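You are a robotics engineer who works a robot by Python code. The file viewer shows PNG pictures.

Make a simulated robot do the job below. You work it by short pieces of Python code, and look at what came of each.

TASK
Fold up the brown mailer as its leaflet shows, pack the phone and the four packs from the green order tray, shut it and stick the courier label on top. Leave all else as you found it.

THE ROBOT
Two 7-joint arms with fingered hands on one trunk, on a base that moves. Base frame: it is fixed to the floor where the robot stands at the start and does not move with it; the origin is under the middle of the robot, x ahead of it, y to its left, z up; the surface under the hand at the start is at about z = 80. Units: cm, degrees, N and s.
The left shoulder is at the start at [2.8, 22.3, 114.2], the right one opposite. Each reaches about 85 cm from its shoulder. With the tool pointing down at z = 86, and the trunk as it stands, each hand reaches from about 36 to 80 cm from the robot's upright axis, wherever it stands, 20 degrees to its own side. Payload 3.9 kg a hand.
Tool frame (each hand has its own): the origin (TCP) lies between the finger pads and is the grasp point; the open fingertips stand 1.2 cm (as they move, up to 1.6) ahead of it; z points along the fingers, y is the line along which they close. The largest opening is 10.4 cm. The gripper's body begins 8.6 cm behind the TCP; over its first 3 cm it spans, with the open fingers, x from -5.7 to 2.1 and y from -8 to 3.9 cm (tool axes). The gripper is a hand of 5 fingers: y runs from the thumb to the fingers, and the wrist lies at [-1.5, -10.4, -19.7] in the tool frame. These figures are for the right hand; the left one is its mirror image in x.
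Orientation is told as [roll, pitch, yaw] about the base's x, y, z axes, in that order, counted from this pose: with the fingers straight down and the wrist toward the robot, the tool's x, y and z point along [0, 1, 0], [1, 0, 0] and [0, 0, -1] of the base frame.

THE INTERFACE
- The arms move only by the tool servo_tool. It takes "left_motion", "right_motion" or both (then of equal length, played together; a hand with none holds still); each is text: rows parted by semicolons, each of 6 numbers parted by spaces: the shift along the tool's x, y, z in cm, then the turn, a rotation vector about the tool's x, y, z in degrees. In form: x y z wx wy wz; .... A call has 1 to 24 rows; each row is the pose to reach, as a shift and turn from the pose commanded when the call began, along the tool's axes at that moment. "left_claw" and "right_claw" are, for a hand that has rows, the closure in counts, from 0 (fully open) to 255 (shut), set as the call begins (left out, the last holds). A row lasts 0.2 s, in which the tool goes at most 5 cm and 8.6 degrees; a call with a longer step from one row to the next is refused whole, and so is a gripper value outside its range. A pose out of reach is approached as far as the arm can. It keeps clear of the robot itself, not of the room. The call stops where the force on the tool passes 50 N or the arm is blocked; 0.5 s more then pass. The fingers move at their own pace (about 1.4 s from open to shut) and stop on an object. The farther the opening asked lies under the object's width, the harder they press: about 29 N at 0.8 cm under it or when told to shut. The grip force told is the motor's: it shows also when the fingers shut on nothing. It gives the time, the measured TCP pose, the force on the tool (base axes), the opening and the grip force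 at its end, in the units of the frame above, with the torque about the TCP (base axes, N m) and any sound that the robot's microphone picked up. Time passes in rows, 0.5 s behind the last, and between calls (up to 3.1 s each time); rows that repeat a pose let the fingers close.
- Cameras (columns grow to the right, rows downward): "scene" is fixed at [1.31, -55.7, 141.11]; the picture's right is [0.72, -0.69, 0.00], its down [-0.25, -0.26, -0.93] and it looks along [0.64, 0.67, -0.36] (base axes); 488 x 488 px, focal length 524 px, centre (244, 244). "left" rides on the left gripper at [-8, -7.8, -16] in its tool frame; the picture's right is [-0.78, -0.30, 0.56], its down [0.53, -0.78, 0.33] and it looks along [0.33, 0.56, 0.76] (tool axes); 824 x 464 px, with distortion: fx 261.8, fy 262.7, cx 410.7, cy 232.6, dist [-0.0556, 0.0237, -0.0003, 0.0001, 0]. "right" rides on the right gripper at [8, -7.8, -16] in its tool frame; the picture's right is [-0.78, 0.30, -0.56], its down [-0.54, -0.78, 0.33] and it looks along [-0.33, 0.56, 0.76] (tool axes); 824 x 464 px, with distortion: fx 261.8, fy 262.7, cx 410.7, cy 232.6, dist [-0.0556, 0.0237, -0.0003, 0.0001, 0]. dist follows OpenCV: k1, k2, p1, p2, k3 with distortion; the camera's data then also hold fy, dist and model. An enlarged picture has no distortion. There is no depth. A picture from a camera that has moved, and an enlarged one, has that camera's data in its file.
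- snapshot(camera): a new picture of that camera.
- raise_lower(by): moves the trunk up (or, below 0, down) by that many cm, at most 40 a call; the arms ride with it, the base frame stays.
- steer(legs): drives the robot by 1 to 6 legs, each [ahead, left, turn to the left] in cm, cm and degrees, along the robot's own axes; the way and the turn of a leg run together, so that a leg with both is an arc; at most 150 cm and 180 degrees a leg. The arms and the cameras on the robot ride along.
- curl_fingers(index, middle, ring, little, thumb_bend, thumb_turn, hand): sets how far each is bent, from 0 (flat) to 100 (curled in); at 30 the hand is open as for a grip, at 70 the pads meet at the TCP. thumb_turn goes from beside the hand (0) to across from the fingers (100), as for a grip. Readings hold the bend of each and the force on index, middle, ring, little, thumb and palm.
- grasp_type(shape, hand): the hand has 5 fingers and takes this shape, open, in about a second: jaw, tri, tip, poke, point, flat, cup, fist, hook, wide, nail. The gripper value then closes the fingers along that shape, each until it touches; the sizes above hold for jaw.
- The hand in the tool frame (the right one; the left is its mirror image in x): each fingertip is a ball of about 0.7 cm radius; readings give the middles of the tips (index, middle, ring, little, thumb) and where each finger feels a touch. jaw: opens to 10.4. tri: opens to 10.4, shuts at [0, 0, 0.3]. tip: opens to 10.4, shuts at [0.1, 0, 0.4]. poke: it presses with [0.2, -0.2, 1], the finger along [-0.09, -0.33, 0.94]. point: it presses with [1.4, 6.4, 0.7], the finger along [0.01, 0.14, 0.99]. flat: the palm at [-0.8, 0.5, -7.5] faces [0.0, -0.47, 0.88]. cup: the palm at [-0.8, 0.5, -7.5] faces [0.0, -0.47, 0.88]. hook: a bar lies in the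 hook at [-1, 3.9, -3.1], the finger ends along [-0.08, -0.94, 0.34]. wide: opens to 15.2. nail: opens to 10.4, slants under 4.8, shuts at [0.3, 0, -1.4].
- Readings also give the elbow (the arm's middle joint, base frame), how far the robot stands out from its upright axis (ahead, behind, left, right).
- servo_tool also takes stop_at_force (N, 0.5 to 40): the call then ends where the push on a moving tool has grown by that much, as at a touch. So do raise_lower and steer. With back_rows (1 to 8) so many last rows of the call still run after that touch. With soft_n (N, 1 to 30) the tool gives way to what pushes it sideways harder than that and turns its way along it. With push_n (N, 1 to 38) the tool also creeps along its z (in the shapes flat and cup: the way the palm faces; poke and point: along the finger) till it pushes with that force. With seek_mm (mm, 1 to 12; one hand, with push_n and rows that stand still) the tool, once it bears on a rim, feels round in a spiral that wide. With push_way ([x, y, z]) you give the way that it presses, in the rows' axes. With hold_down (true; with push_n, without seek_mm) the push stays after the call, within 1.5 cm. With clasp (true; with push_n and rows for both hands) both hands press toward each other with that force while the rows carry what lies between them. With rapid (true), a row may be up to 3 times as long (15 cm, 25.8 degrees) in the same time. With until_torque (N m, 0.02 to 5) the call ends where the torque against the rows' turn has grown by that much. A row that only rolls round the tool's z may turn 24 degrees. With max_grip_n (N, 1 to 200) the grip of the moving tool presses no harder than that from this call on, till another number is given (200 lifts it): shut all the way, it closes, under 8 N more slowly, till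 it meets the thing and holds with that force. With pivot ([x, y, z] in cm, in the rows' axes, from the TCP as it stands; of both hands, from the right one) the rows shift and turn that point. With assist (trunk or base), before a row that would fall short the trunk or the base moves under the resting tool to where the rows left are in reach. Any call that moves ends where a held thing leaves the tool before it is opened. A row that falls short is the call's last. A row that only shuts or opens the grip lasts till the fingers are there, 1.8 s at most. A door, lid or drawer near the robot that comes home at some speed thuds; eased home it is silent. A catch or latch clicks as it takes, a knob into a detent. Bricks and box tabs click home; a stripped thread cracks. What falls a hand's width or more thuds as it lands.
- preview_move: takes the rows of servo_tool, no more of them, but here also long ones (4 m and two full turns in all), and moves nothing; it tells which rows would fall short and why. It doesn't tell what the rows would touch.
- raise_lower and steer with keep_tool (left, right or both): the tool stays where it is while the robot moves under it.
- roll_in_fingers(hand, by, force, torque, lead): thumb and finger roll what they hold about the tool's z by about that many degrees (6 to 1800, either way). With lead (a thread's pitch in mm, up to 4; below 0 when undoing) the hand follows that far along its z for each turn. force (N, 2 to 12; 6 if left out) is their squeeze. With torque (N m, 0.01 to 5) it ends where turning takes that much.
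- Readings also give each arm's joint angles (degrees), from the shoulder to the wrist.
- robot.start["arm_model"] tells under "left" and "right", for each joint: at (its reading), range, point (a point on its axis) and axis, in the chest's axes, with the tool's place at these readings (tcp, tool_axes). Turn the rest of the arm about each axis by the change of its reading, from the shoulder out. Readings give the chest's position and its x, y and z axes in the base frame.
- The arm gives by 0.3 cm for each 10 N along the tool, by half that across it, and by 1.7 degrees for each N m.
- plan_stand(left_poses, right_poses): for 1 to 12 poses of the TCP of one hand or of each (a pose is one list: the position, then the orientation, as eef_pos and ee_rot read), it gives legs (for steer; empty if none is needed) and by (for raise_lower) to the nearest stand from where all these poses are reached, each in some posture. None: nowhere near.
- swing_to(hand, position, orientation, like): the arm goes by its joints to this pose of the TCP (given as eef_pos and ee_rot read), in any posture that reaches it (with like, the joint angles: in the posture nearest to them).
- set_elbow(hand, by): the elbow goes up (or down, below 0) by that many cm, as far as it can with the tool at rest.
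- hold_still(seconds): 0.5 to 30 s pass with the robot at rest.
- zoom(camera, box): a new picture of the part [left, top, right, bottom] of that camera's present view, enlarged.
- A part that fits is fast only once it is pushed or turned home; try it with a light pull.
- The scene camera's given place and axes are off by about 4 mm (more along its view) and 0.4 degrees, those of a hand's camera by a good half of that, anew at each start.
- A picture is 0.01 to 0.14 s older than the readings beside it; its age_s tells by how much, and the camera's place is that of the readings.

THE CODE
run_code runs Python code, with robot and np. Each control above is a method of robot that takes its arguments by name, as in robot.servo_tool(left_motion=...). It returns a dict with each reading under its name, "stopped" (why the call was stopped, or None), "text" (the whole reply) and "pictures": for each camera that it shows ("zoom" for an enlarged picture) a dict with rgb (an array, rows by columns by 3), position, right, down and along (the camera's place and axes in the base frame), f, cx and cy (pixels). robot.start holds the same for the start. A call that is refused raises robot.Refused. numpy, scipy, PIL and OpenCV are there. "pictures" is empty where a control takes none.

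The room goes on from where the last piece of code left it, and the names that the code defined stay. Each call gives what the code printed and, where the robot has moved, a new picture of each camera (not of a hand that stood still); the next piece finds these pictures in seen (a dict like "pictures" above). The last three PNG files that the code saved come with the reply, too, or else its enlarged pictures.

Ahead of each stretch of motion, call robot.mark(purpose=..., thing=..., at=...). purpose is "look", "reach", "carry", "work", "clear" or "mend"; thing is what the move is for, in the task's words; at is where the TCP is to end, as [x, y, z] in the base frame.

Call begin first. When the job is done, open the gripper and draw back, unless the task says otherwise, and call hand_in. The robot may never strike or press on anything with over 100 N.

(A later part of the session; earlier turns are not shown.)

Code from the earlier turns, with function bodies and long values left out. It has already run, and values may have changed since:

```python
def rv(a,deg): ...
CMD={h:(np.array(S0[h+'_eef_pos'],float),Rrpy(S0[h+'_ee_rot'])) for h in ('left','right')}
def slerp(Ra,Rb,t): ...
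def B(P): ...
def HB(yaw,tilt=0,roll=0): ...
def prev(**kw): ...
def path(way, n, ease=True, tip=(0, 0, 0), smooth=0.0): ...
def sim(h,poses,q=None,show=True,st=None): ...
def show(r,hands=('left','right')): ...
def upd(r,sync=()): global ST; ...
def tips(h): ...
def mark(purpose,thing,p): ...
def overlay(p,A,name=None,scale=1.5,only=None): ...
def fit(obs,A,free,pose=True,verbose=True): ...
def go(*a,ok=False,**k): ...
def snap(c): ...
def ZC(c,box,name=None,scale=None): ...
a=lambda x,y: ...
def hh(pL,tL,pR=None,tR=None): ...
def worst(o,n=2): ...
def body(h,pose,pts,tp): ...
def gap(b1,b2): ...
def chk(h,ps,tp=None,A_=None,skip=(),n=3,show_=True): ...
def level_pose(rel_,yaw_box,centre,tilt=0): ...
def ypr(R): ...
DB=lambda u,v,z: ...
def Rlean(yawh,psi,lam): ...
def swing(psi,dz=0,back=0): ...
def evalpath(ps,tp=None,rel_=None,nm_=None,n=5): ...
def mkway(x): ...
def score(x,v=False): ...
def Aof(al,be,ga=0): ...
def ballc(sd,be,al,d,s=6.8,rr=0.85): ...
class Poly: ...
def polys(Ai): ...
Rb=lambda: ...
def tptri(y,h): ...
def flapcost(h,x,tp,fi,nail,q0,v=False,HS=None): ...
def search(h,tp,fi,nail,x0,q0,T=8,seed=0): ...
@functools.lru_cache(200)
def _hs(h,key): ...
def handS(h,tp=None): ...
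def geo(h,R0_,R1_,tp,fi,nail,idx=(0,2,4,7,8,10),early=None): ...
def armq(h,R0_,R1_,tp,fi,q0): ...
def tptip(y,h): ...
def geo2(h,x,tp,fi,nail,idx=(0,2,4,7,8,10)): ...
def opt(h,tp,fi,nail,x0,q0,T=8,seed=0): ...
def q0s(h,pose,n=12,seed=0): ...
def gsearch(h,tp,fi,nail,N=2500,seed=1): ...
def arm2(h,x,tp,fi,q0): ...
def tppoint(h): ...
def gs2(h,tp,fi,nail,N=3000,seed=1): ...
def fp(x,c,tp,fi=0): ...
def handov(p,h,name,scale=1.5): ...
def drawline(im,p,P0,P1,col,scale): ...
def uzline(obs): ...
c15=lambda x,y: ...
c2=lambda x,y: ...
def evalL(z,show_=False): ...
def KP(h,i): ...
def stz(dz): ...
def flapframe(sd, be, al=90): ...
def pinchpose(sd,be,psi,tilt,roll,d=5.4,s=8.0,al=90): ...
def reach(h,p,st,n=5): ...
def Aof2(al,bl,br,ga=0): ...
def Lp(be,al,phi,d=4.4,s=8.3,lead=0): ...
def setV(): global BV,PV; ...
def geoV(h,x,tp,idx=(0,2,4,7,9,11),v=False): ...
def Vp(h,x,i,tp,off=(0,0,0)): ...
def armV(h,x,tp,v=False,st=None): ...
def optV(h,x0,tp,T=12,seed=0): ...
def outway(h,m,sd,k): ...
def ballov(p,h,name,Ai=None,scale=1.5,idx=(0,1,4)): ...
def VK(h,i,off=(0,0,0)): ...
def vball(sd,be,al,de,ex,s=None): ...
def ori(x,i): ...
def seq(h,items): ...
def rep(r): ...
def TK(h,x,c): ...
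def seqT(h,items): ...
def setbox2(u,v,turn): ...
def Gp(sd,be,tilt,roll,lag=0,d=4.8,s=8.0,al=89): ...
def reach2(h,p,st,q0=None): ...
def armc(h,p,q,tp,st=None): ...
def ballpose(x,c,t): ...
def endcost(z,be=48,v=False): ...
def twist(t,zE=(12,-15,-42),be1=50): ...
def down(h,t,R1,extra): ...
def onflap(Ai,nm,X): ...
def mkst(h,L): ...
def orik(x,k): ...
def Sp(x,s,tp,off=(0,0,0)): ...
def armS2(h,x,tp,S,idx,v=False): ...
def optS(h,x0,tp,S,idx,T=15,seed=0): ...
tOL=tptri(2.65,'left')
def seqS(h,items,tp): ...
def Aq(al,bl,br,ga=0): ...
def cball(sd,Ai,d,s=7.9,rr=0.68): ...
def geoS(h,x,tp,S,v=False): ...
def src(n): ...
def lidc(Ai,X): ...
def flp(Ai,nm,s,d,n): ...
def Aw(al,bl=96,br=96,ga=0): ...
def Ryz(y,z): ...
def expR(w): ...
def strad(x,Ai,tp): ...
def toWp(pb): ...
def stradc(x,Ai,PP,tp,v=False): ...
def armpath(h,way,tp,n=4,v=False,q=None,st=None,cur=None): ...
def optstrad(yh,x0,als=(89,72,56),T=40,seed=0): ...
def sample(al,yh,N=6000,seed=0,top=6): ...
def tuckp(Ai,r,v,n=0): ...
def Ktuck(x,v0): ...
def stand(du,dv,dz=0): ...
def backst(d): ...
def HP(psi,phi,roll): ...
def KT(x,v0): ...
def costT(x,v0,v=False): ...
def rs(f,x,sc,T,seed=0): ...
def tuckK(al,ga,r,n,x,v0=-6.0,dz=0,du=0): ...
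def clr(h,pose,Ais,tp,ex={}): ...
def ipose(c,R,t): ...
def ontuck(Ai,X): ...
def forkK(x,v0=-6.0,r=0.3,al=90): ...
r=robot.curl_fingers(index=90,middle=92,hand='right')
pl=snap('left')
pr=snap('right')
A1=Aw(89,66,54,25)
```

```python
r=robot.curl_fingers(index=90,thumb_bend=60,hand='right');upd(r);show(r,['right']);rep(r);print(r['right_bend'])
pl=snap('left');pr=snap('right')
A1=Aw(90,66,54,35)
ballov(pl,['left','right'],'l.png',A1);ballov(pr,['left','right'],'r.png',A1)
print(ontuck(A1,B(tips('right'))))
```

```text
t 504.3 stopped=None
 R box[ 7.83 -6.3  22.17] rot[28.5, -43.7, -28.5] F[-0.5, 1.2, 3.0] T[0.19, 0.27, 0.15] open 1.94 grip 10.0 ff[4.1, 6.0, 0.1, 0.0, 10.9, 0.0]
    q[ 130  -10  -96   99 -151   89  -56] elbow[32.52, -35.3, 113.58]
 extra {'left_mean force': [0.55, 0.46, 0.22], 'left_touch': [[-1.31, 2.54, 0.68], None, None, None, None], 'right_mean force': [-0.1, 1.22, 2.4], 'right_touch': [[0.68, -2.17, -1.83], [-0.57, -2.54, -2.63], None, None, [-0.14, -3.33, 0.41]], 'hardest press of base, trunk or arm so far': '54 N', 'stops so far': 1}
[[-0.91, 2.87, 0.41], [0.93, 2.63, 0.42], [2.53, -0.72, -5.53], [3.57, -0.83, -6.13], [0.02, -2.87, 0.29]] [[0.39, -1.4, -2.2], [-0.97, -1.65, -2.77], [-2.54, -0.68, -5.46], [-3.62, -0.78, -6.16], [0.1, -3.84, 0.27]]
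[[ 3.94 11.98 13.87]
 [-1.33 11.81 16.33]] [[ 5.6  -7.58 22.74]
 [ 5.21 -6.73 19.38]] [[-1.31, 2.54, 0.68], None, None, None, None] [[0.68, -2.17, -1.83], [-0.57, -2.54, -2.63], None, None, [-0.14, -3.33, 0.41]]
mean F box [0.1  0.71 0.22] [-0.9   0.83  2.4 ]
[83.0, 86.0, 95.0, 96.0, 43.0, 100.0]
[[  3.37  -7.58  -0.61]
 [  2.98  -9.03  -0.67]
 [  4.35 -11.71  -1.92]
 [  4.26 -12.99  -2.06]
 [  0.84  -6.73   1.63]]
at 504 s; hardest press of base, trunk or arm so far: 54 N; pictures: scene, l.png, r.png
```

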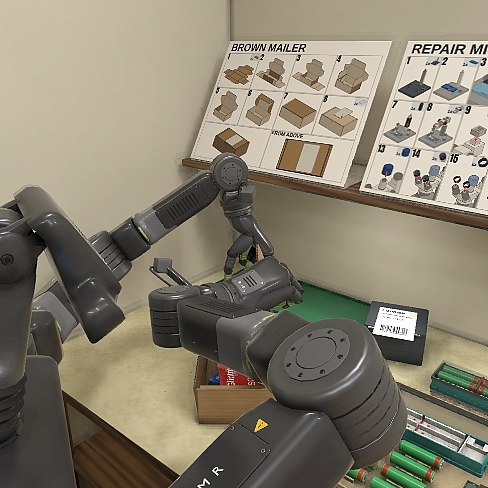

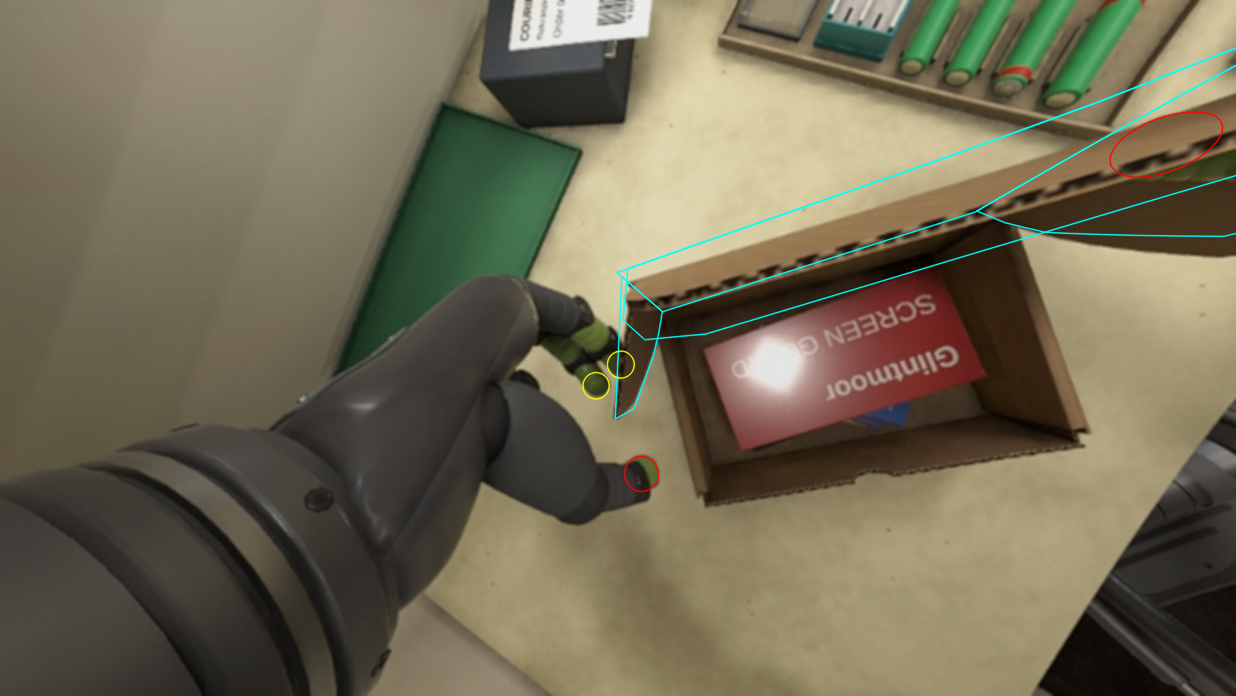

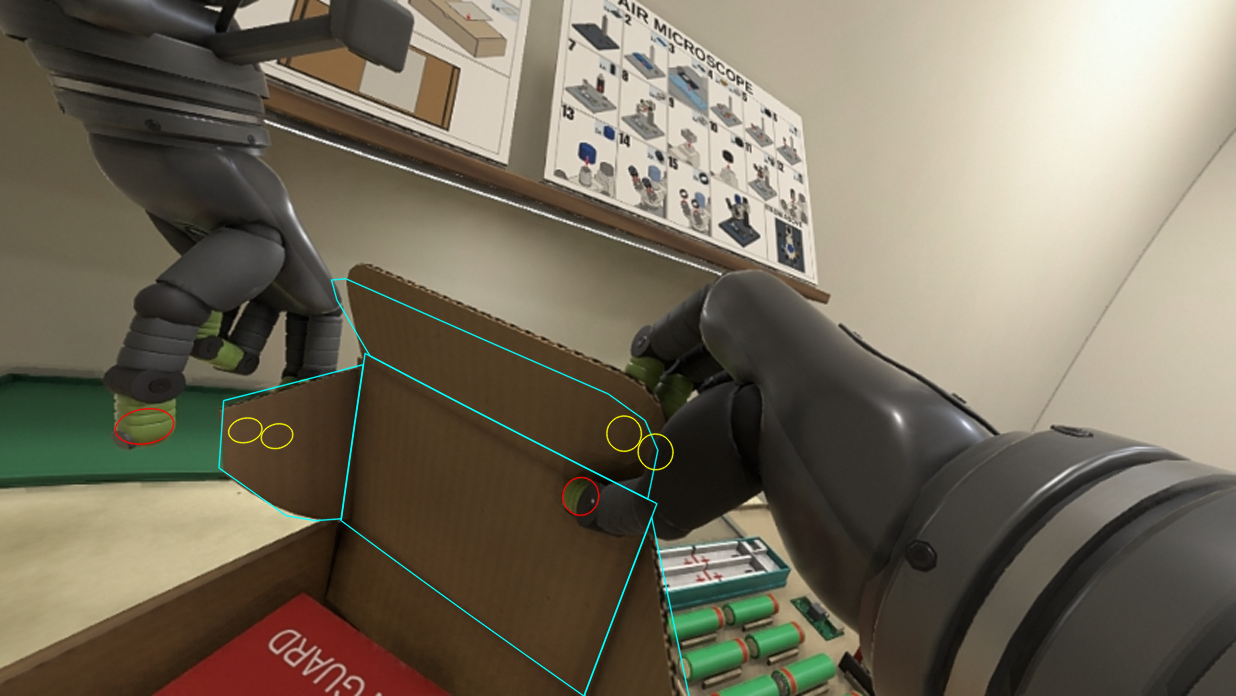

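```python
obs=[(pl,'F',(-13.45,10.5),a(706,505)),(pl,'F',(-13.45,-10.5),a(1083,445)),(pl,'SL',(-6.55,17.95),a(696,495)),(pl,'SR',(-6.55,-17.95),a(1088,431)),(pl,'dL',(23,15.85),a(617,417)),(pl,'lid',(25.9,9.72),a(622,281)),
(pr,'dL',(23,15.85),a(222,401)),(pr,'dL',(18.95,15.85),a(220,470)),(pr,'tuck',(32.3,7.1),a(368,265)),(pr,'lid',(25.9,9.72),a(358,358)),(pl,'F',(-13.45,1.07),a(855,482)),(pl,'F',(-13.45,-1.07),a(892,474))]
A=fit(obs,Aw(88,66,54,23),['F','lid','dL','tuck'])
ballov(pl,['left','right'],'l.png',A);ballov(pr,['left','right'],'r.png',A);print(ontuck(A,B(tips('right'))),180-A['B']-A['lid'])
def rotabout(pose,c,ax,deg,d=(0,0,0)):
    Q=rv(Rb()@np.array(ax,float),deg);return (c+Q@(pose[0]-c)+DB(*d),Q@pose[1])
for dg in (8,14,20):
    K=rotabout(CMD['right'],tips('right')[4],[0,1,0],-dg);print(dg,prev(right=path([CMD['right'],K],3)).split('\n')[0][:150]);armpath('right',[K],None,v=True)
bR=body('right',CMD['right'],sim('right',[CMD['right']],show=False)[0][2],None)
for x in ((0,0,0),(0,-10,0),(15,0,0),(15,0,-15),(25,5,-10),(0,0,-20),(-15,0,-15),(20,-10,0),(20,0,15)):
    Ks=[fp(x,tuckp(Aw(al,66,54,ga),5.7,2,-0.75),tOL) for al,ga in ((88,23),(88,70),(88,115))];print(x,prev(left=Ks).split('\n')[0][:100]);armpath('left',Ks,tOL,v=True)
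```

```text
box at [ 6.3  -9.18] turn -49.0 {'F': np.float64(84.2), 'lid': np.float64(9.6), 'dL': np.float64(62.1), 'tuck': np.float64(15.1)} res [0.23 0.24 0.48 0.13 0.24 0.14 0.42 0.38 0.06 0.2  0.03 0.08]
[[  3.15  -7.37  -0.56]
 [  2.78  -8.81  -0.76]
 [  4.41 -11.49  -1.67]
 [  4.34 -12.76  -1.86]
 [  0.14  -6.53   0.97]] 85.10229348579523
8 every row is in reach
      q [ 132  -12 -100  100 -156   91  -56] e0.0 m7 chest 3.1 bin/upper 16.2 el [  8. -45.  34.]
14 every row is in reach
      q [ 133  -14 -103  100 -160   93  -56] e0.0 m4 chest 3.0 bin/upper 16.5 el [  7. -45.  34.]
20 every row is in reach
      q [ 134  -16 -106  100 -163   95  -56] e0.0 m1 chest 3.0 table/wrist 16.3 el [  6. -44.  35.]
(0, 0, 0) every row is in reach
      q [ 113   64  -51   98   92 -100   13] e0.0 m15 lwall/elbow 5.7 shelf/palm 13.1 el [-29.   9.  23.]
      q [108  72 -50 106  96 -96  14] e0.0 m18 lwall/elbow 1.9 table/elbow 14.4 el [-33.  10.  22.]
      q [102  78 -51 112  95 -88  13] e0.0 m26 lwall/elbow -0.2 table/elbow 13.2 el [-36.   9.  20.]
(0, -10, 0) every row is in reach
      q [ 117   57  -54   89   91 -110   12] e0.0 m4 lwall/elbow 9.0 shelf/palm 12.1 el [-25.   8.  25.]
      q [ 113   65  -53   99   95 -108   14] e0.0 m7 lwall/elbow 5.2 shelf/palm 14.4 el [-29.   9.  23.]
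      q [ 106   70  -53  105   95 -101   14] e0.0 m13 lwall/elbow 3.1 table/elbow 14.0 el [-32.  10.  21.]
(15, 0, 0) every row is in reach
      q [ 115   63  -53  103   85 -103   30] e0.0 m11 lwall/elbow 5.9 chest 11.5 el [-28.   9.  24.]
      q [ 111   72  -52  112   89 -100   31] e0.0 m15 lwall/elbow 2.2 chest 12.8 el [-33.  10.  22.]
      q [105  77 -53 118  87 -92  32] e0.0 m22 lwall/elbow 0.2 chest 12.9 el [-36.   9.  21.]
(15, 0, -15) every row is in reach
      q [110  68 -50  99  95 -96  32] e0.0 m19 lwall/elbow 3.9 shelf/palm 12.9 el [-31.  10.  22.]
      q [105  77 -48 107  99 -91  31] e0.0 m23 lwall/elbow 0.1 table/elbow 13.8 el [-36.   9.  21.]
      q [ 99  82 -50 113  99 -82  30] e0.0 m31 lwall/elbow -1.8 table/elbow 13.0 el [-39.   9.  20.]
(25, 5, -10) every row is in reach
      q [112  69 -51 109  85 -96  45] e0.0 m18 lwall/elbow 3.4 chest 12.4 el [-31.  10.  23.]
      q [108  78 -50 117  88 -91  45] e0.0 m23 lwall/elbow -0.3 chest 13.7 el [-36.   9.  21.]
      q [102  84 -53 123  87 -83  46] e0.0 m21 lwall/elbow -2.3 table/elbow 13.3 el [-39.   9.  21.]
(0, 0, -20) every row is in reach
      q [107  66 -48  89 106 -96  15] e0.0 m18 lwall/elbow 4.8 shelf/palm 11.0 el [-30.   9.  22.]
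      q [101  75 -46  97 110 -92  14] e0.0 m23 lwall/elbow 1.0 table/elbow 13.1 el [-35.  10.  20.]
      q [ 94  80 -48 102 111 -84  11] e0.0 m31 lwall/elbow -1.0 table/elbow 12.4 el [-37.   9.  20.]
(-15, 0, -15) every row is in reach
      q [ 109   61  -48   81  107 -102   -2] e0.0 m13 lwall/elbow 7.1 shelf/palm 10.4 el [-27.   9.  22.]
      q [103  69 -46  90 112 -98  -2] e0.0 m16 lwall/elbow 3.1 shelf/palm 12.9 el [-32.  10.  21.]
      q [ 95  74 -47  95 113 -91  -5] e0.0 m24 lwall/elbow 1.1 table/elbow 12.1 el [-34.  10.  19.]
(20, -10, 0) every row is in reach
      q [ 119   56  -57   95   86 -113   33] e0.0 m1 lwall/elbow 9.1 chest 10.2 el [-25.   8.  26.]
      q [ 115   64  -55  104   89 -111   36] e0.0 m4 lwall/elbow 5.4 chest 11.5 el [-29.   9.  24.]
      q [ 109   69  -56  110   88 -105   37] e0.0 m10 lwall/elbow 3.4 chest 11.6 el [-31.  10.  22.]
(20, 0, 15) every row is in reach
      q [ 120   57  -59  108   74 -112   33] e0.0 m2 chest 6.0 lwall/elbow 8.6 el [-25.   8.  26.]
      q [ 117   65  -57  117   77 -111   35] e0.0 m4 lwall/elbow 5.1 chest 6.4 el [-29.   9.  24.]
      q [ 111   69  -59  123   75 -105   38] e0.0 m9 lwall/elbow 3.2 chest 6.5 el [-31.  10.  22.]
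at 504 s; hardest press of base, trunk or arm so far: 54 N; pictures: scene, l.png, r.png
```

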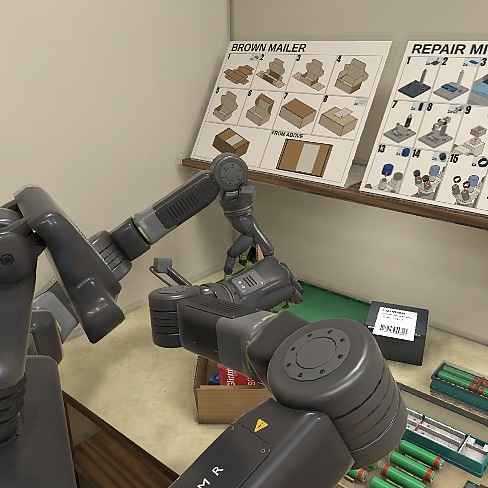

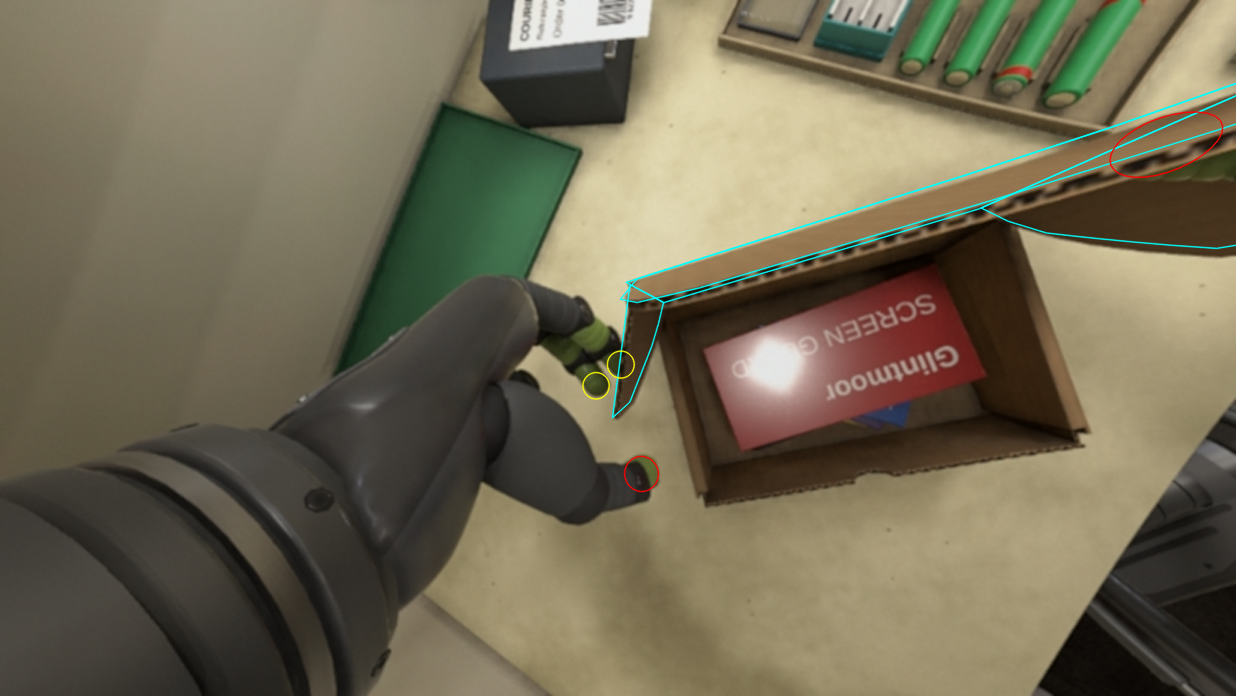

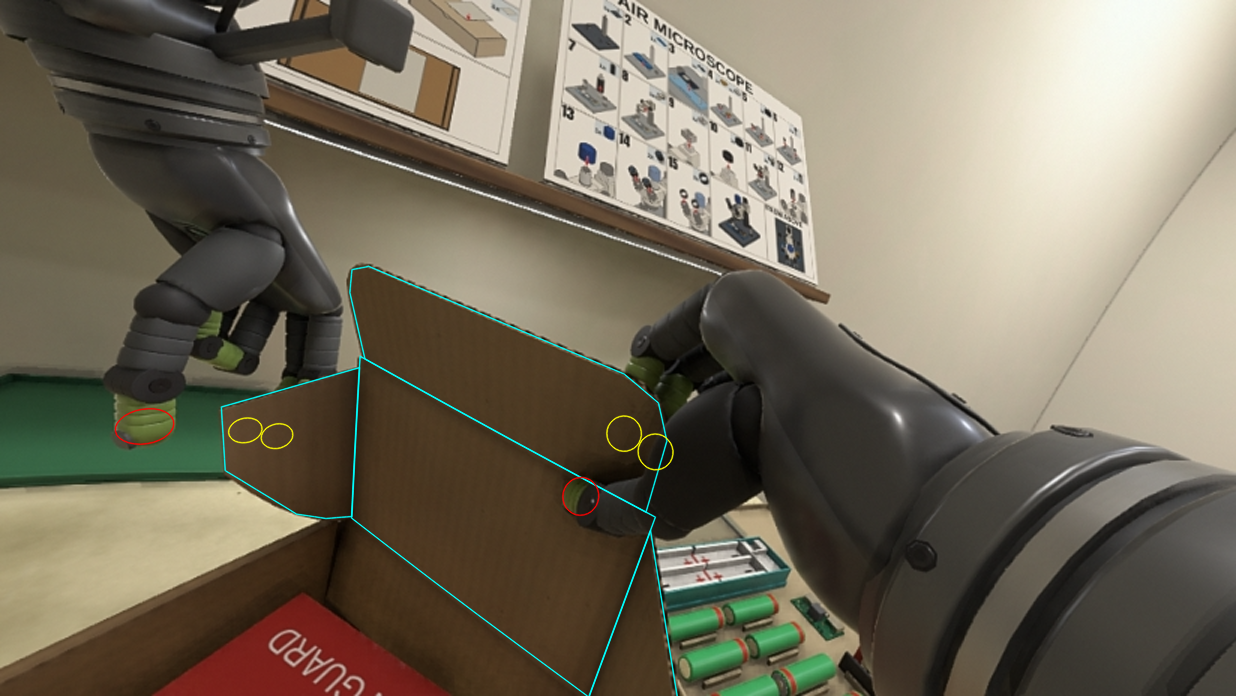

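```python
KR=rotabout(CMD['right'],tips('right')[4],[0,1,0],-14,d=(0.6,0,-0.1))
xLt=(8,-10,0);RL=HB(*xLt);Rc=CMD['left'][1]
KLh=ipose((6.6,1.0,27.3),RL,tOL[0])
wayL=[CMD['left'],ipose((4.6,13.3,21.0),slerp(Rc,RL,.45),tOL[0]),ipose((5.8,11.5,28.3),slerp(Rc,RL,.95),tOL[0]),KLh]
PL=path(wayL,13,smooth=.7,tip=tOL[0]);PR=path([CMD['right'],KR],13)
print(chk('left',PL,tOL),chk('right',PR))
AA=[Aw(85,b_,54,g_) for b_,g_ in ((62,15),(55,30),(55,50))]
oL=sim('left',PL,show=False);oR=sim('right',PR,show=False)
for i,p in enumerate(PL): print(i,B(p[0]+p[1]@tOL[0]).round(1),worst(clr('left',p,AA,tOL),2),gap(body('left',p,oL[i][2],tOL),body('right',PR[i],oR[i][2],None)),oL[i][0].round())
```

```text
chk left l [ 140   56  -85   87  100 -100   20] e0.0 sw 75 el [ 43  28 111] shelf/palm 3.5 shelf/wrist 5.9 lwall/elbow 7.2
  chk left m [ 121   52  -56   87   88 -113   21] e0.0 sw 57 el [ 47  25 107] shelf/palm 3.5 shelf/wrist 5.9 lwall/elbow 7.6
  chk right l [ 141  -16 -109  100 -153   88  -47] e0.0 sw -136 el [ 30 -31 118] bin/upper 15.9 table/wrist 17.7 btray2/thumb 19.0
  chk right m [ 133  -13 -103  100 -160   92  -56] e0.0 sw -123 el [ 32 -33 114] bin/upper 15.6 table/wrist 17.7 btray2/thumb 19.0
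(np.True_, np.float64(3.4602573539871155)) (np.True_, np.float64(15.63047572204604))
0 [ 3.1 12.3 15.2] dL/index -0.7 lid/indexM 2.5 ('upper', 'wrist', 13.0) [ 109.   60.  -60.   72.   88. -110.    8.]
1 [ 3.5 12.6 16.7] dL/index -0.2 lid/indexM 2.5 ('upper', 'cam', 12.5) [ 111.   59.  -60.   71.   87. -111.    6.]
2 [ 3.9 12.8 18.5] dL/index 0.7 lid/index 2.6 ('upper', 'cam', 11.8) [ 113.   58.  -60.   69.   86. -111.    5.]
3 [ 4.4 12.9 20.6] dL/index 2.3 tuck/index 2.7 ('upper', 'cam', 11.1) [ 116.   57.  -59.   68.   84. -112.    3.]
4 [ 4.9 12.7 22.8] tuck/index 2.5 lid/index 3.5 ('upper', 'cam', 10.4) [ 118.   55.  -59.   67.   83. -112.    2.]
5 [ 5.3 12.3 25.1] tuck/index 2.5 lid/index 5.1 ('upper', 'cam', 9.8) [ 121.   54.  -59.   66.   83. -112.    1.]
6 [ 5.6 11.3 26.8] tuck/index 2.6 tuck/thumb 4.8 ('upper', 'cam', 9.4) [ 122.   54.  -58.   68.   82. -112.    1.]
7 [ 5.9  9.7 27.7] tuck/index 2.5 tuck/thumb 5.0 ('upper', 'cam', 9.1) [ 123.   53.  -57.   71.   83. -112.    4.]
8 [ 6.1  7.7 27.9] tuck/index 2.4 tuck/thumb 3.5 ('upper', 'cam', 8.8) [ 123.   53.  -57.   74.   84. -113.    7.]
9 [ 6.2  5.6 27.7] tuck/middle 2.1 tuck/thumb 3.2 ('upper', 'cam', 8.6) [ 122.   53.  -56.   79.   85. -113.   12.]
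10 [ 6.4  3.7 27.6] tuck/middle 2.1 tuck/thumb 2.9 ('upper', 'cam', 8.4) [ 121.   52.  -56.   82.   86. -113.   15.]
11 [ 6.5  2.2 27.4] tuck/middle 2.1 tuck/thumb 2.8 ('index', 'indexP', 8.0) [ 121.   52.  -56.   85.   87. -113.   19.]
12 [ 6.6  1.  27.3] tuck/middle 2.1 tuck/thumb 2.6 ('index', 'indexP', 6.8) [ 121.   52.  -56.   87.   88. -113.   21.]
at 504 s; hardest press of base, trunk or arm so far: 54 N; pictures: scene
```

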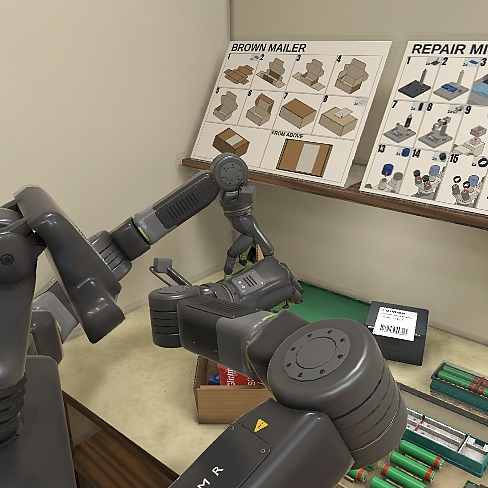

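```python
xLt=(8,-7,0);RL=HB(*xLt);KLh=ipose((6.4,0.5,27.0),RL,tOL[0])
wayL=[CMD['left'],ipose((4.2,12.8,21.0),slerp(Rc,RL,.5),tOL[0]),ipose((5.3,10.8,28.0),slerp(Rc,RL,.95),tOL[0]),KLh]
PL=path(wayL,13,smooth=.7,tip=tOL[0]);print(chk('left',PL,tOL))
mark('work','tuck flap of the mailer',KLh[0])
r=go(left=PL,right=PR,ok=True);rep(r);print(r['right_bend'])
pl=snap('left');pr=snap('right')
A1=Aw(87,56,54,30)
ballov(pl,['left','right'],'l.png',A1);ballov(pr,['left','right'],'r.png',A1)
print(ontuck(A1,B(tips('right'))))
```

```text
chk left l [136  58 -79  91  98 -99  22] e0.0 sw 72 el [ 44  29 110] shelf/palm 4.4 shelf/wrist 6.1 lwall/elbow 6.8
  chk left m [ 120   54  -55   91   88 -110   23] e0.0 sw 57 el [ 46  26 106] shelf/palm 4.4 shelf/wrist 6.1 lwall/elbow 7.4
(np.True_, np.float64(4.419664664108285))
  [left off [ 0.16 -0.07  0.02] 0.3 deg]
  [right off [-0.12  0.22 -0.07] 0.8 deg]
t 507.6 stopped=None
 L box[ 3.88  1.07 27.72] rot[0.1, 7.2, -35.6] F[0.3, -1.1, -0.3] T[-0.03, 0.0, 0.03] open 4.00 grip 0.0 ff[0.0, 0.0, 0.0, 0.0, 0.0, 0.1]
    q[ 123   56  -62   92   91 -106   23] elbow[45.21, 27.37, 107.91]
 R box[ 7.58 -5.99 22.6 ] rot[21.8, -56.8, -23.1] F[-1.3, 0.2, 2.3] T[0.2, 0.38, 0.15] open 1.94 grip 10.3 ff[3.7, 5.9, 0.0, 0.1, 11.3, 0.0]
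    q[ 127  -13 -100  100 -164   94  -60] elbow[32.78, -34.17, 112.27]
 extra {'right_touch': [[0.72, -2.08, -1.77], [-0.61, -2.5, -2.63], None, None, [-0.29, -3.9, 0.83]], "left joints allow a turn about the tool's z of": [80.0, -110.0], "right joints allow a turn about the tool's z of": [30.0, -30.0], 'hardest press of base, trunk or arm so far': '54 N', 'stops so far': 1}
[[-0.95, 2.69, 0.37], [0.93, 2.63, 0.42], [2.53, -0.72, -5.53], [3.57, -0.83, -6.13], [0.02, -2.87, 0.29]] [[0.39, -1.4, -2.2], [-1.04, -1.81, -2.88], [-2.54, -0.68, -5.46], [-3.62, -0.78, -6.16], [0.1, -4.01, 0.37]]
[[ 6.61  0.51 27.01]
 [ 1.02  0.68 27.79]] [[ 5.31 -7.34 22.63]
 [ 5.68 -6.46 19.08]] None [[0.72, -2.08, -1.77], [-0.61, -2.5, -2.63], None, None, [-0.29, -3.9, 0.83]]
mean F box [ 0.98 -0.59 -0.3 ] [-1.08 -0.75  2.3 ]
[83.0, 86.0, 95.0, 96.0, 43.0, 100.0]
[[  3.12  -7.34  -0.74]
 [  2.73  -8.92  -0.81]
 [  4.38 -11.45  -1.84]
 [  4.32 -12.72  -2.04]
 [ -0.06  -6.46   0.88]]
at 508 s; hardest press of base, trunk or arm so far: 54 N; pictures: scene, right, left, l.png, r.png
```

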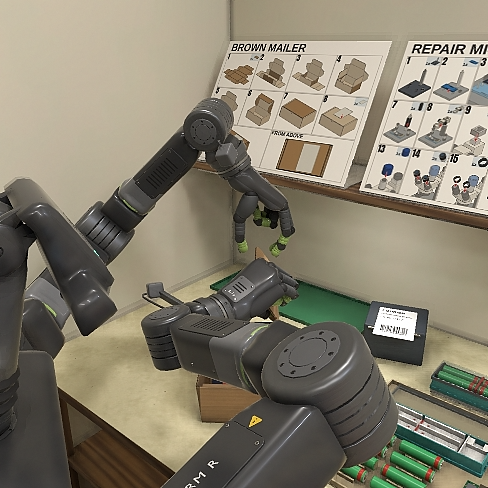

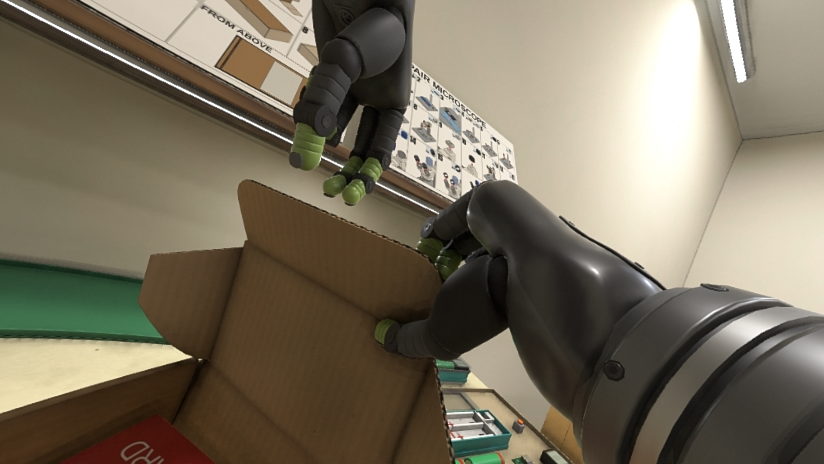

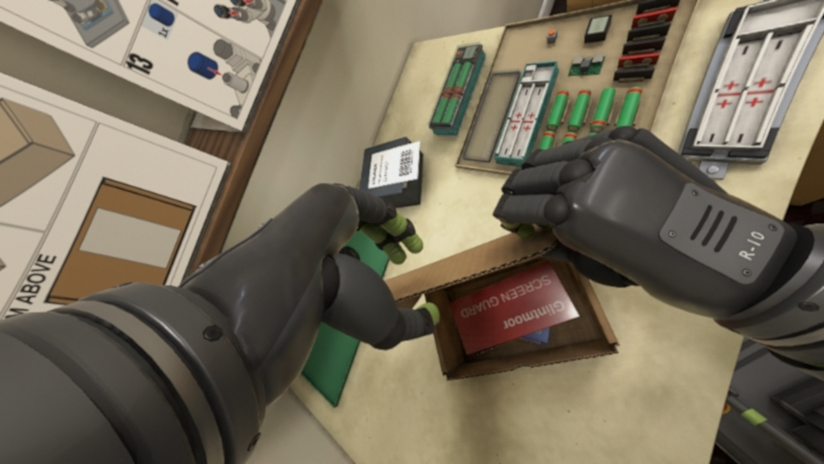

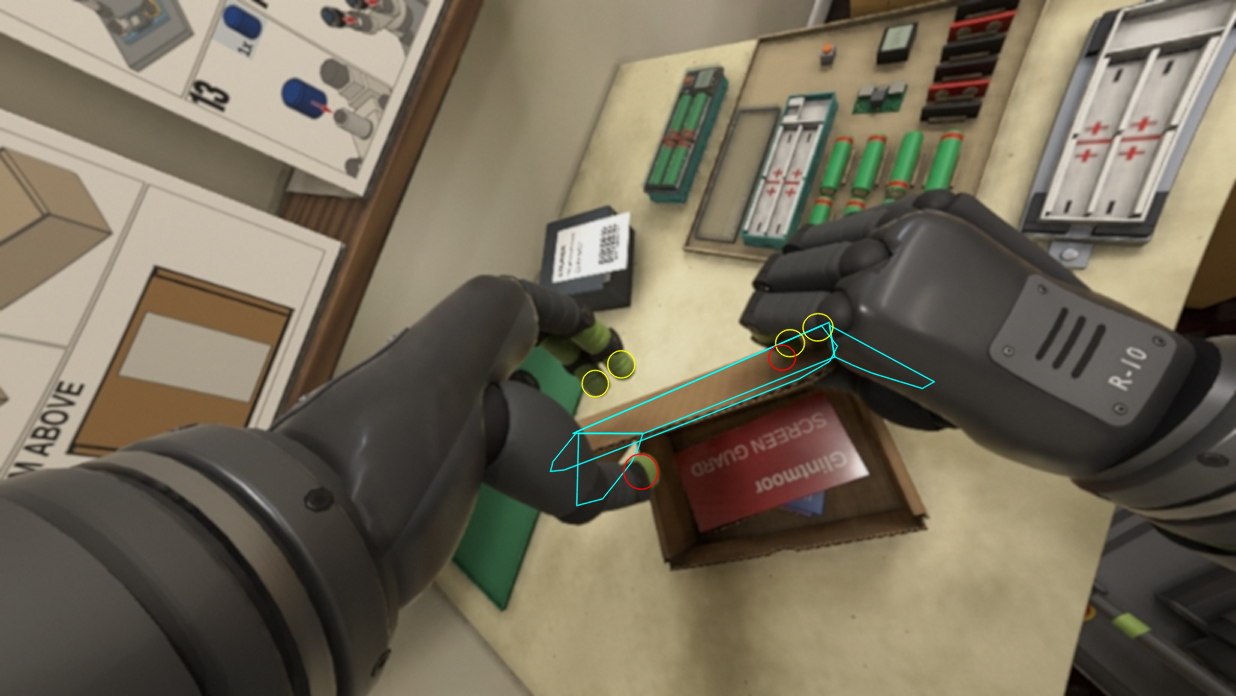

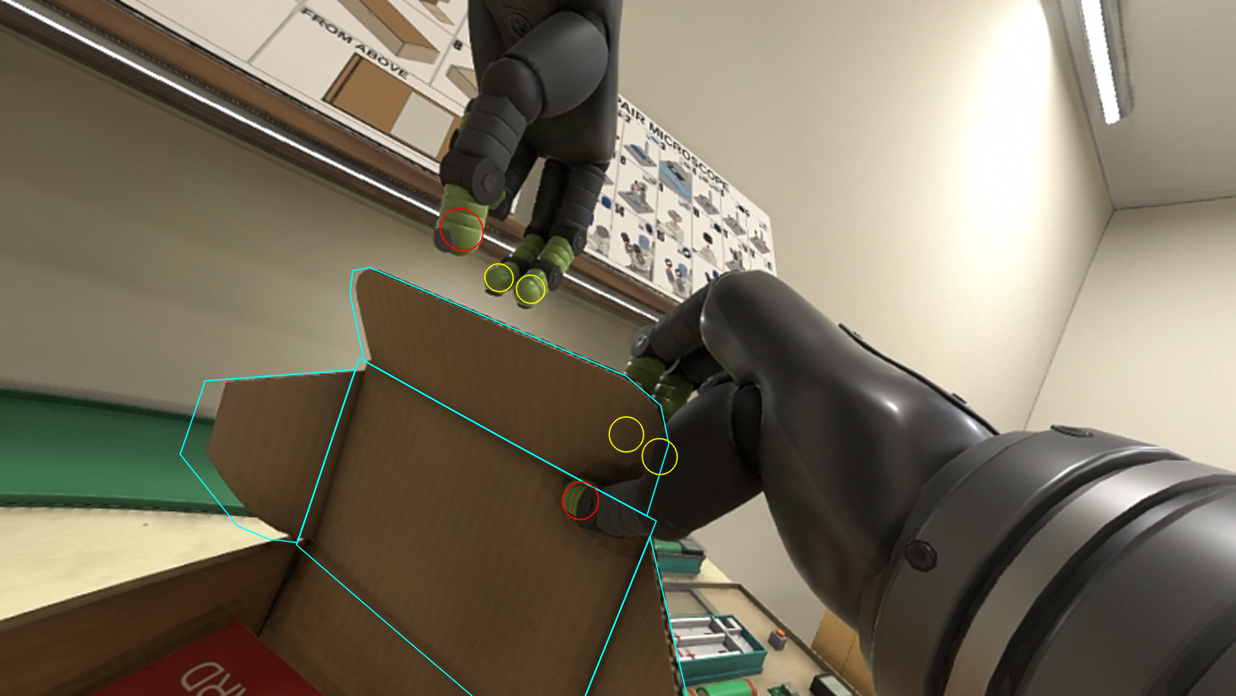

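```python
obs=[(pl,'F',(-13.45,10.5),a(671,570)),(pl,'F',(-13.45,-10.5),a(925,529)),(pl,'SL',(-6.55,17.95),a(664,563)),(pl,'SR',(-6.55,-17.95),a(928,517)),(pl,'F',(-13.45,1.07),a(778,552)),(pl,'F',(-13.45,-1.07),a(803,548)),
(pr,'dL',(23,15.85),a(225,382)),(pr,'dL',(18.95,15.85),a(207,455)),(pr,'tuck',(32.3,7.1),a(374,270)),(pr,'lid',(25.9,9.72),a(364,361))]
A=fit(obs,Aw(87,56,54,30),['F','lid','dL','tuck'])
ballov(pl,['left','right'],'l.png',A);overlay(pr,A,'r.png');print(ontuck(A,B(tips('right'))),ontuck(A,B(tips('left'))),180-A['B']-A['lid'])
z=ZC('scene',[170,320,300,440]);overlay(z,A,'z.png',2);
```

```text
box at [ 6.82 -9.74] turn -51.6 {'F': np.float64(83.4), 'lid': np.float64(11.9), 'dL': np.float64(50.4), 'tuck': np.float64(25.2)} res [0.13 0.48 0.27 0.19 0.65 0.56 0.25 0.16 0.01 0.09]
[[  2.94  -7.15  -1.15]
 [  2.51  -8.72  -1.28]
 [  4.12 -11.24  -2.4 ]
 [  4.02 -12.51  -2.65]
 [ -0.23  -6.26   0.47]] [[ 6.130e+00  7.500e-01 -4.310e+00]
 [ 6.320e+00  2.580e+00 -3.940e+00]
 [ 1.318e+01  3.660e+00 -4.950e+00]
 [ 1.381e+01  4.680e+00 -5.080e+00]
 [ 9.790e+00  6.700e-01 -1.000e-02]] 82.78413094134795
at 508 s; hardest press of base, trunk or arm so far: 54 N; pictures: l.png, r.png, z.png
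```

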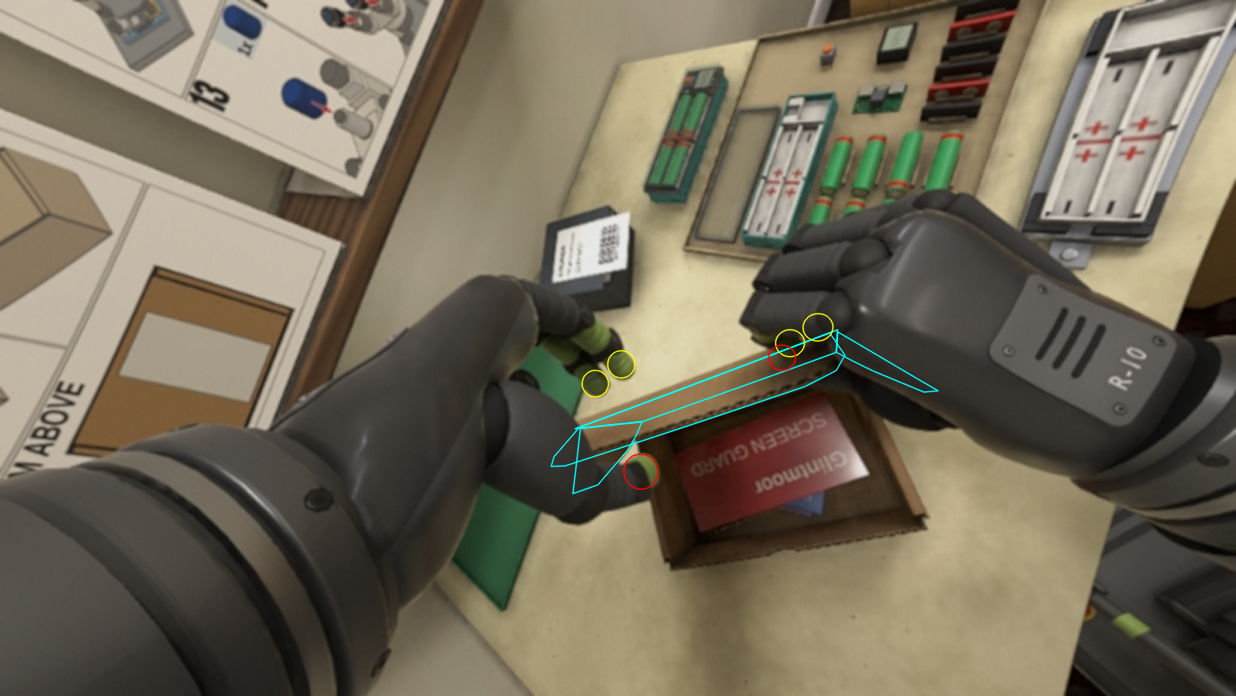

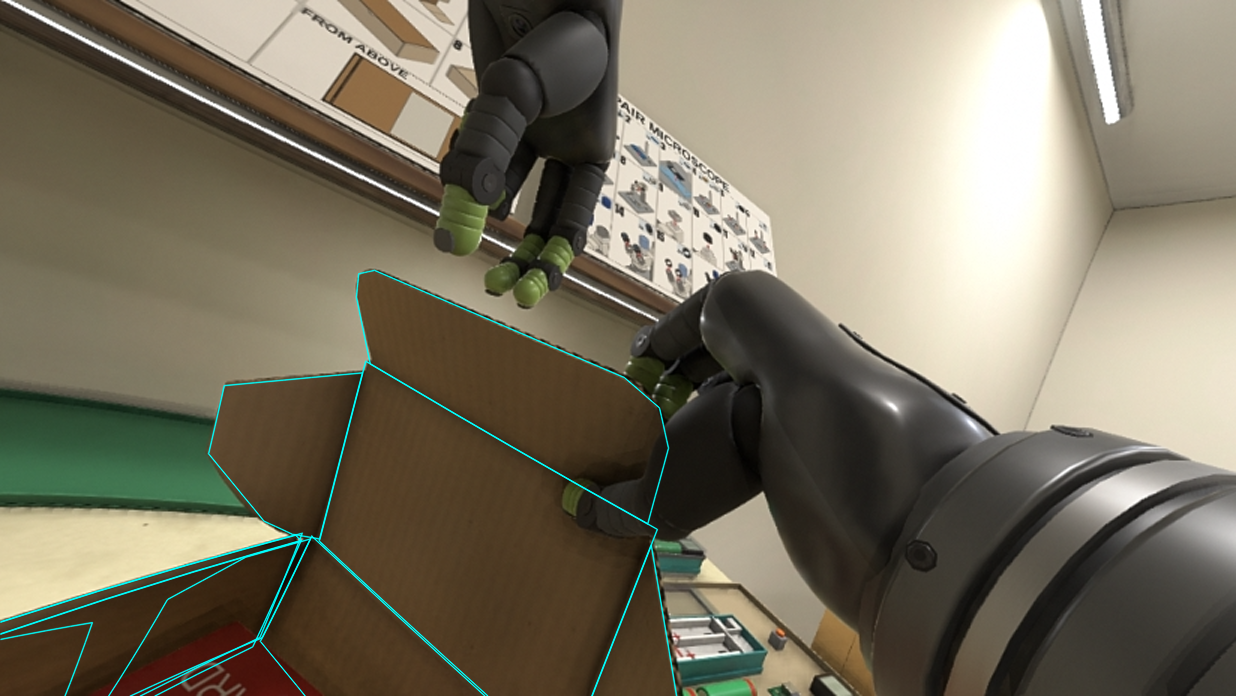

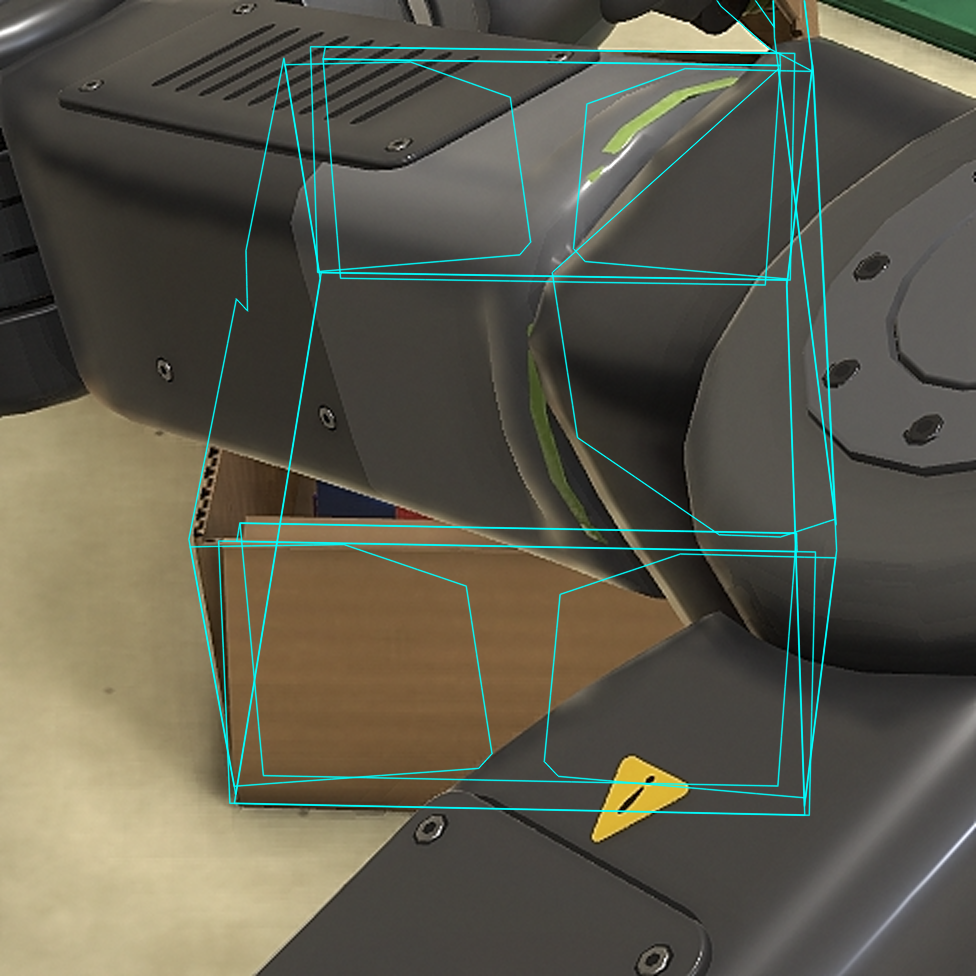

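```python
A=Aw(84,52,54,27);A['F']=83.6
print(ontuck(A,B(tips('right'))))
def LT(al,ga,r,v=-0.5,n=-0.72,x=(2,-8,0)): return fp(x,tuckp(Aw(al,52,54,ga),r,v,n),tOL)
K1=LT(84,27,5.75,n=-2.0,x=(5,-8,0));K2=LT(84,29,5.6)
PL=seqS('left',[(K1,3),(K2,4)],tOL);print(chk('left',PL,tOL),hh(K2,tOL))
mark('work','tuck flap of the mailer',K2[0])
r=go(left=PL,ok=True);rep(r);print(r['right_bend'],r['right_finger forces'])
pl=snap('left');pr=snap('right')
A1=Aw(84,52,54,29)
ballov(pr,['left','right'],'r.png',A1)
print(ontuck(A1,B(tips('right'))[[0,1,4]]),ontuck(A1,B(tips('left'))[:2]))
```

```text
[[  2.99  -7.15  -1.01]
 [  2.57  -8.72  -1.14]
 [  4.16 -11.24  -2.27]
 [  4.06 -12.51  -2.52]
 [ -0.16  -6.26   0.64]]
  chk left l [ 126   63  -70   98   99 -100   16] e0.0 sw 67 el [ 43  30 107] lwall/elbow 5.8 shelf/palm 13.4 table/upper 18.2
  chk left m [ 119   61  -61   98   96 -104   17] e0.0 sw 62 el [ 44  30 106] lwall/elbow 6.6 shelf/palm 13.4 table/upper 17.5
(np.True_, np.float64(5.795076879105188)) ('indexM', 'indexM', 5.1)
  [left off [ 0.   -0.01 -0.12] 0.2 deg]
t 509.5 stopped=None
 L box[ 0.44  0.29 25.19] rot[-0.1, 7.8, -44.3] F[1.0, -1.0, 0.5] T[-0.02, 0.01, -0.01] open 4.04 grip 0.0 ff[0.0, 1.2, 0.0, 0.0, 0.0, 0.0]
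    q[ 119   61  -60   98   96 -104   17] elbow[43.96, 29.61, 105.89]
 extra {'left_touch': [None, [1.29, 2.68, 1.2], None, None, None], 'right_touch': [[0.71, -2.28, -1.86], [-0.71, -2.73, -3.01], None, None, [-0.3, -3.83, 0.87]], "left joints allow a turn about the tool's z of": [80.0, -130.0], 'hardest press of base, trunk or arm so far': '54 N', 'stops so far': 1}
[[-0.95, 2.69, 0.37], [0.93, 2.63, 0.42], [2.53, -0.72, -5.53], [3.57, -0.83, -6.13], [0.02, -2.87, 0.29]] [[0.38, -1.6, -2.38], [-1.0, -1.89, -3.24], [-2.54, -0.68, -5.46], [-3.62, -0.78, -6.16], [0.14, -3.83, 0.28]]
[[ 3.09 -0.57 24.46]
 [-2.44  0.2  25.29]] [[ 4.64 -7.31 22.49]
 [ 5.21 -6.24 19.23]] [None, [1.29, 2.68, 1.2], None, None, None] [[0.71, -2.28, -1.86], [-0.71, -2.73, -3.01], None, None, [-0.3, -3.83, 0.87]]
mean F box [1.41 0.03 0.5 ] [-1.52  1.45  1.1 ]
[84.0, 87.0, 95.0, 96.0, 43.0, 100.0] [1.2, 6.0, 0.0, 0.0, 9.9, 0.0]
[[ 2.98 -7.31 -0.85]
 [ 2.76 -8.93 -1.01]
 [-0.02 -6.24  0.56]] [[ 5.48 -0.57 -0.7 ]
 [ 5.52  1.31 -0.57]]
at 510 s; hardest press of base, trunk or arm so far: 54 N; pictures: scene, left, r.png
```

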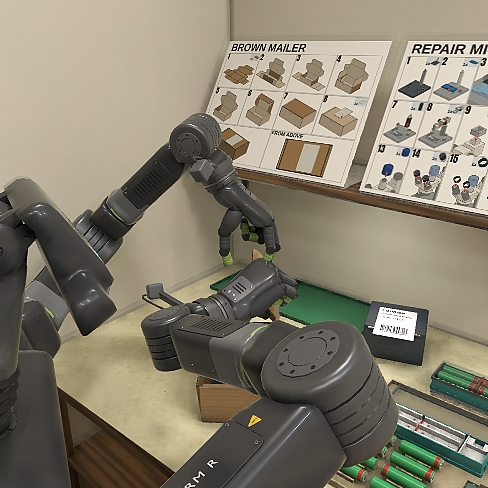

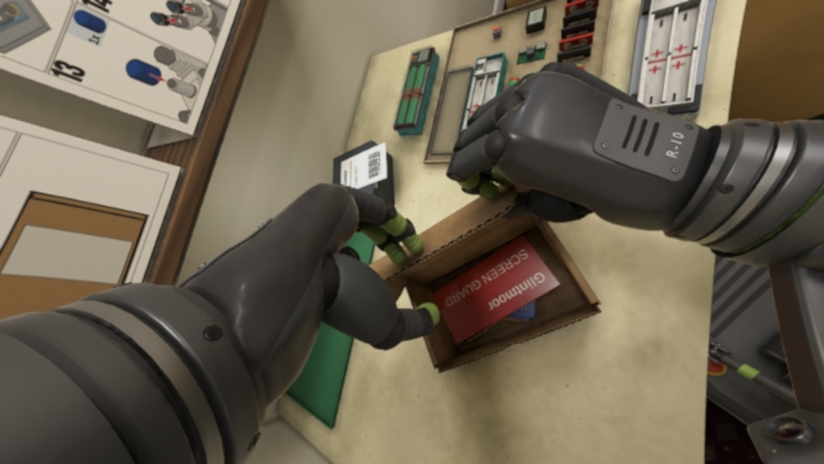

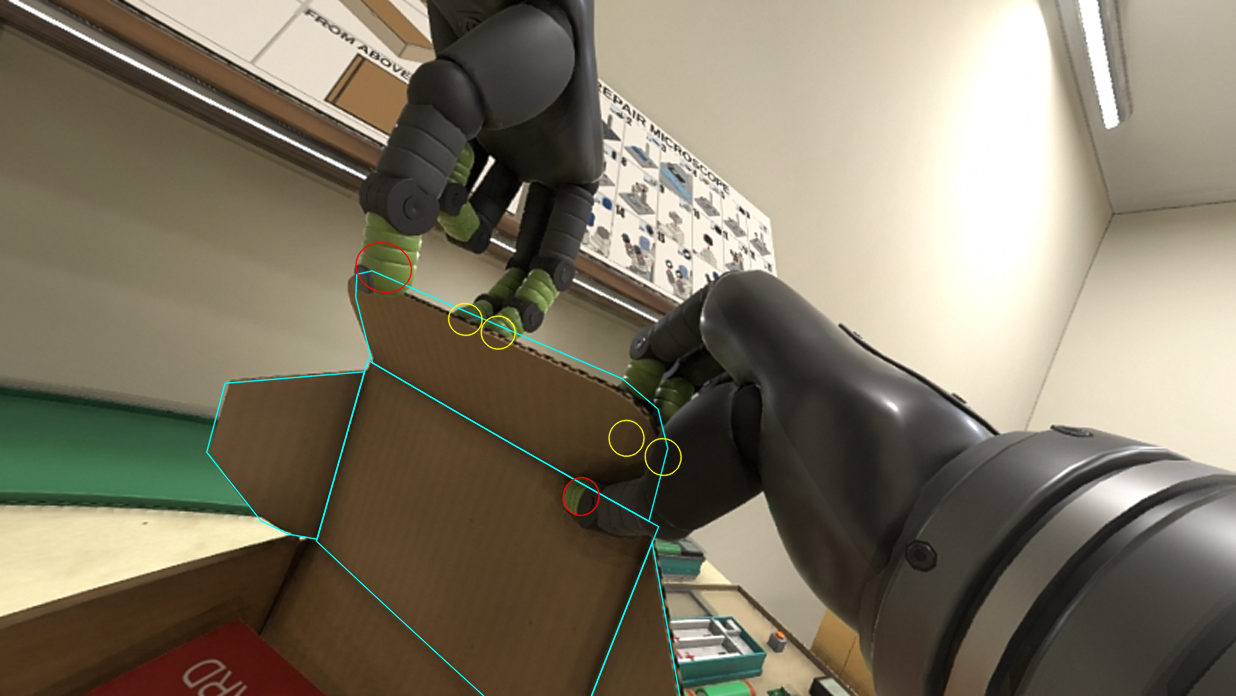

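```python
z1=ZC('right',[210,150,470,330]);z2=ZC('left',[330,150,590,330])
A1=Aw(85,52,54,36)
ballov(z1,['left','right'],'z1.png',A1);ballov(z2,['left','right'],'z2.png',A1);print(ontuck(A1,B(tips('left'))[:2]),ontuck(A1,B(tips('right'))[[0,1,4]]))
```

```text
[[ 5.54 -0.57 -1.07]
 [ 5.59  1.31 -0.94]] [[ 3.03 -7.31 -0.95]
 [ 2.79 -8.93 -1.09]
 [ 0.19 -6.24  0.76]]
at 510 s; hardest press of base, trunk or arm so far: 54 N; pictures: z1.png, z2.png
```

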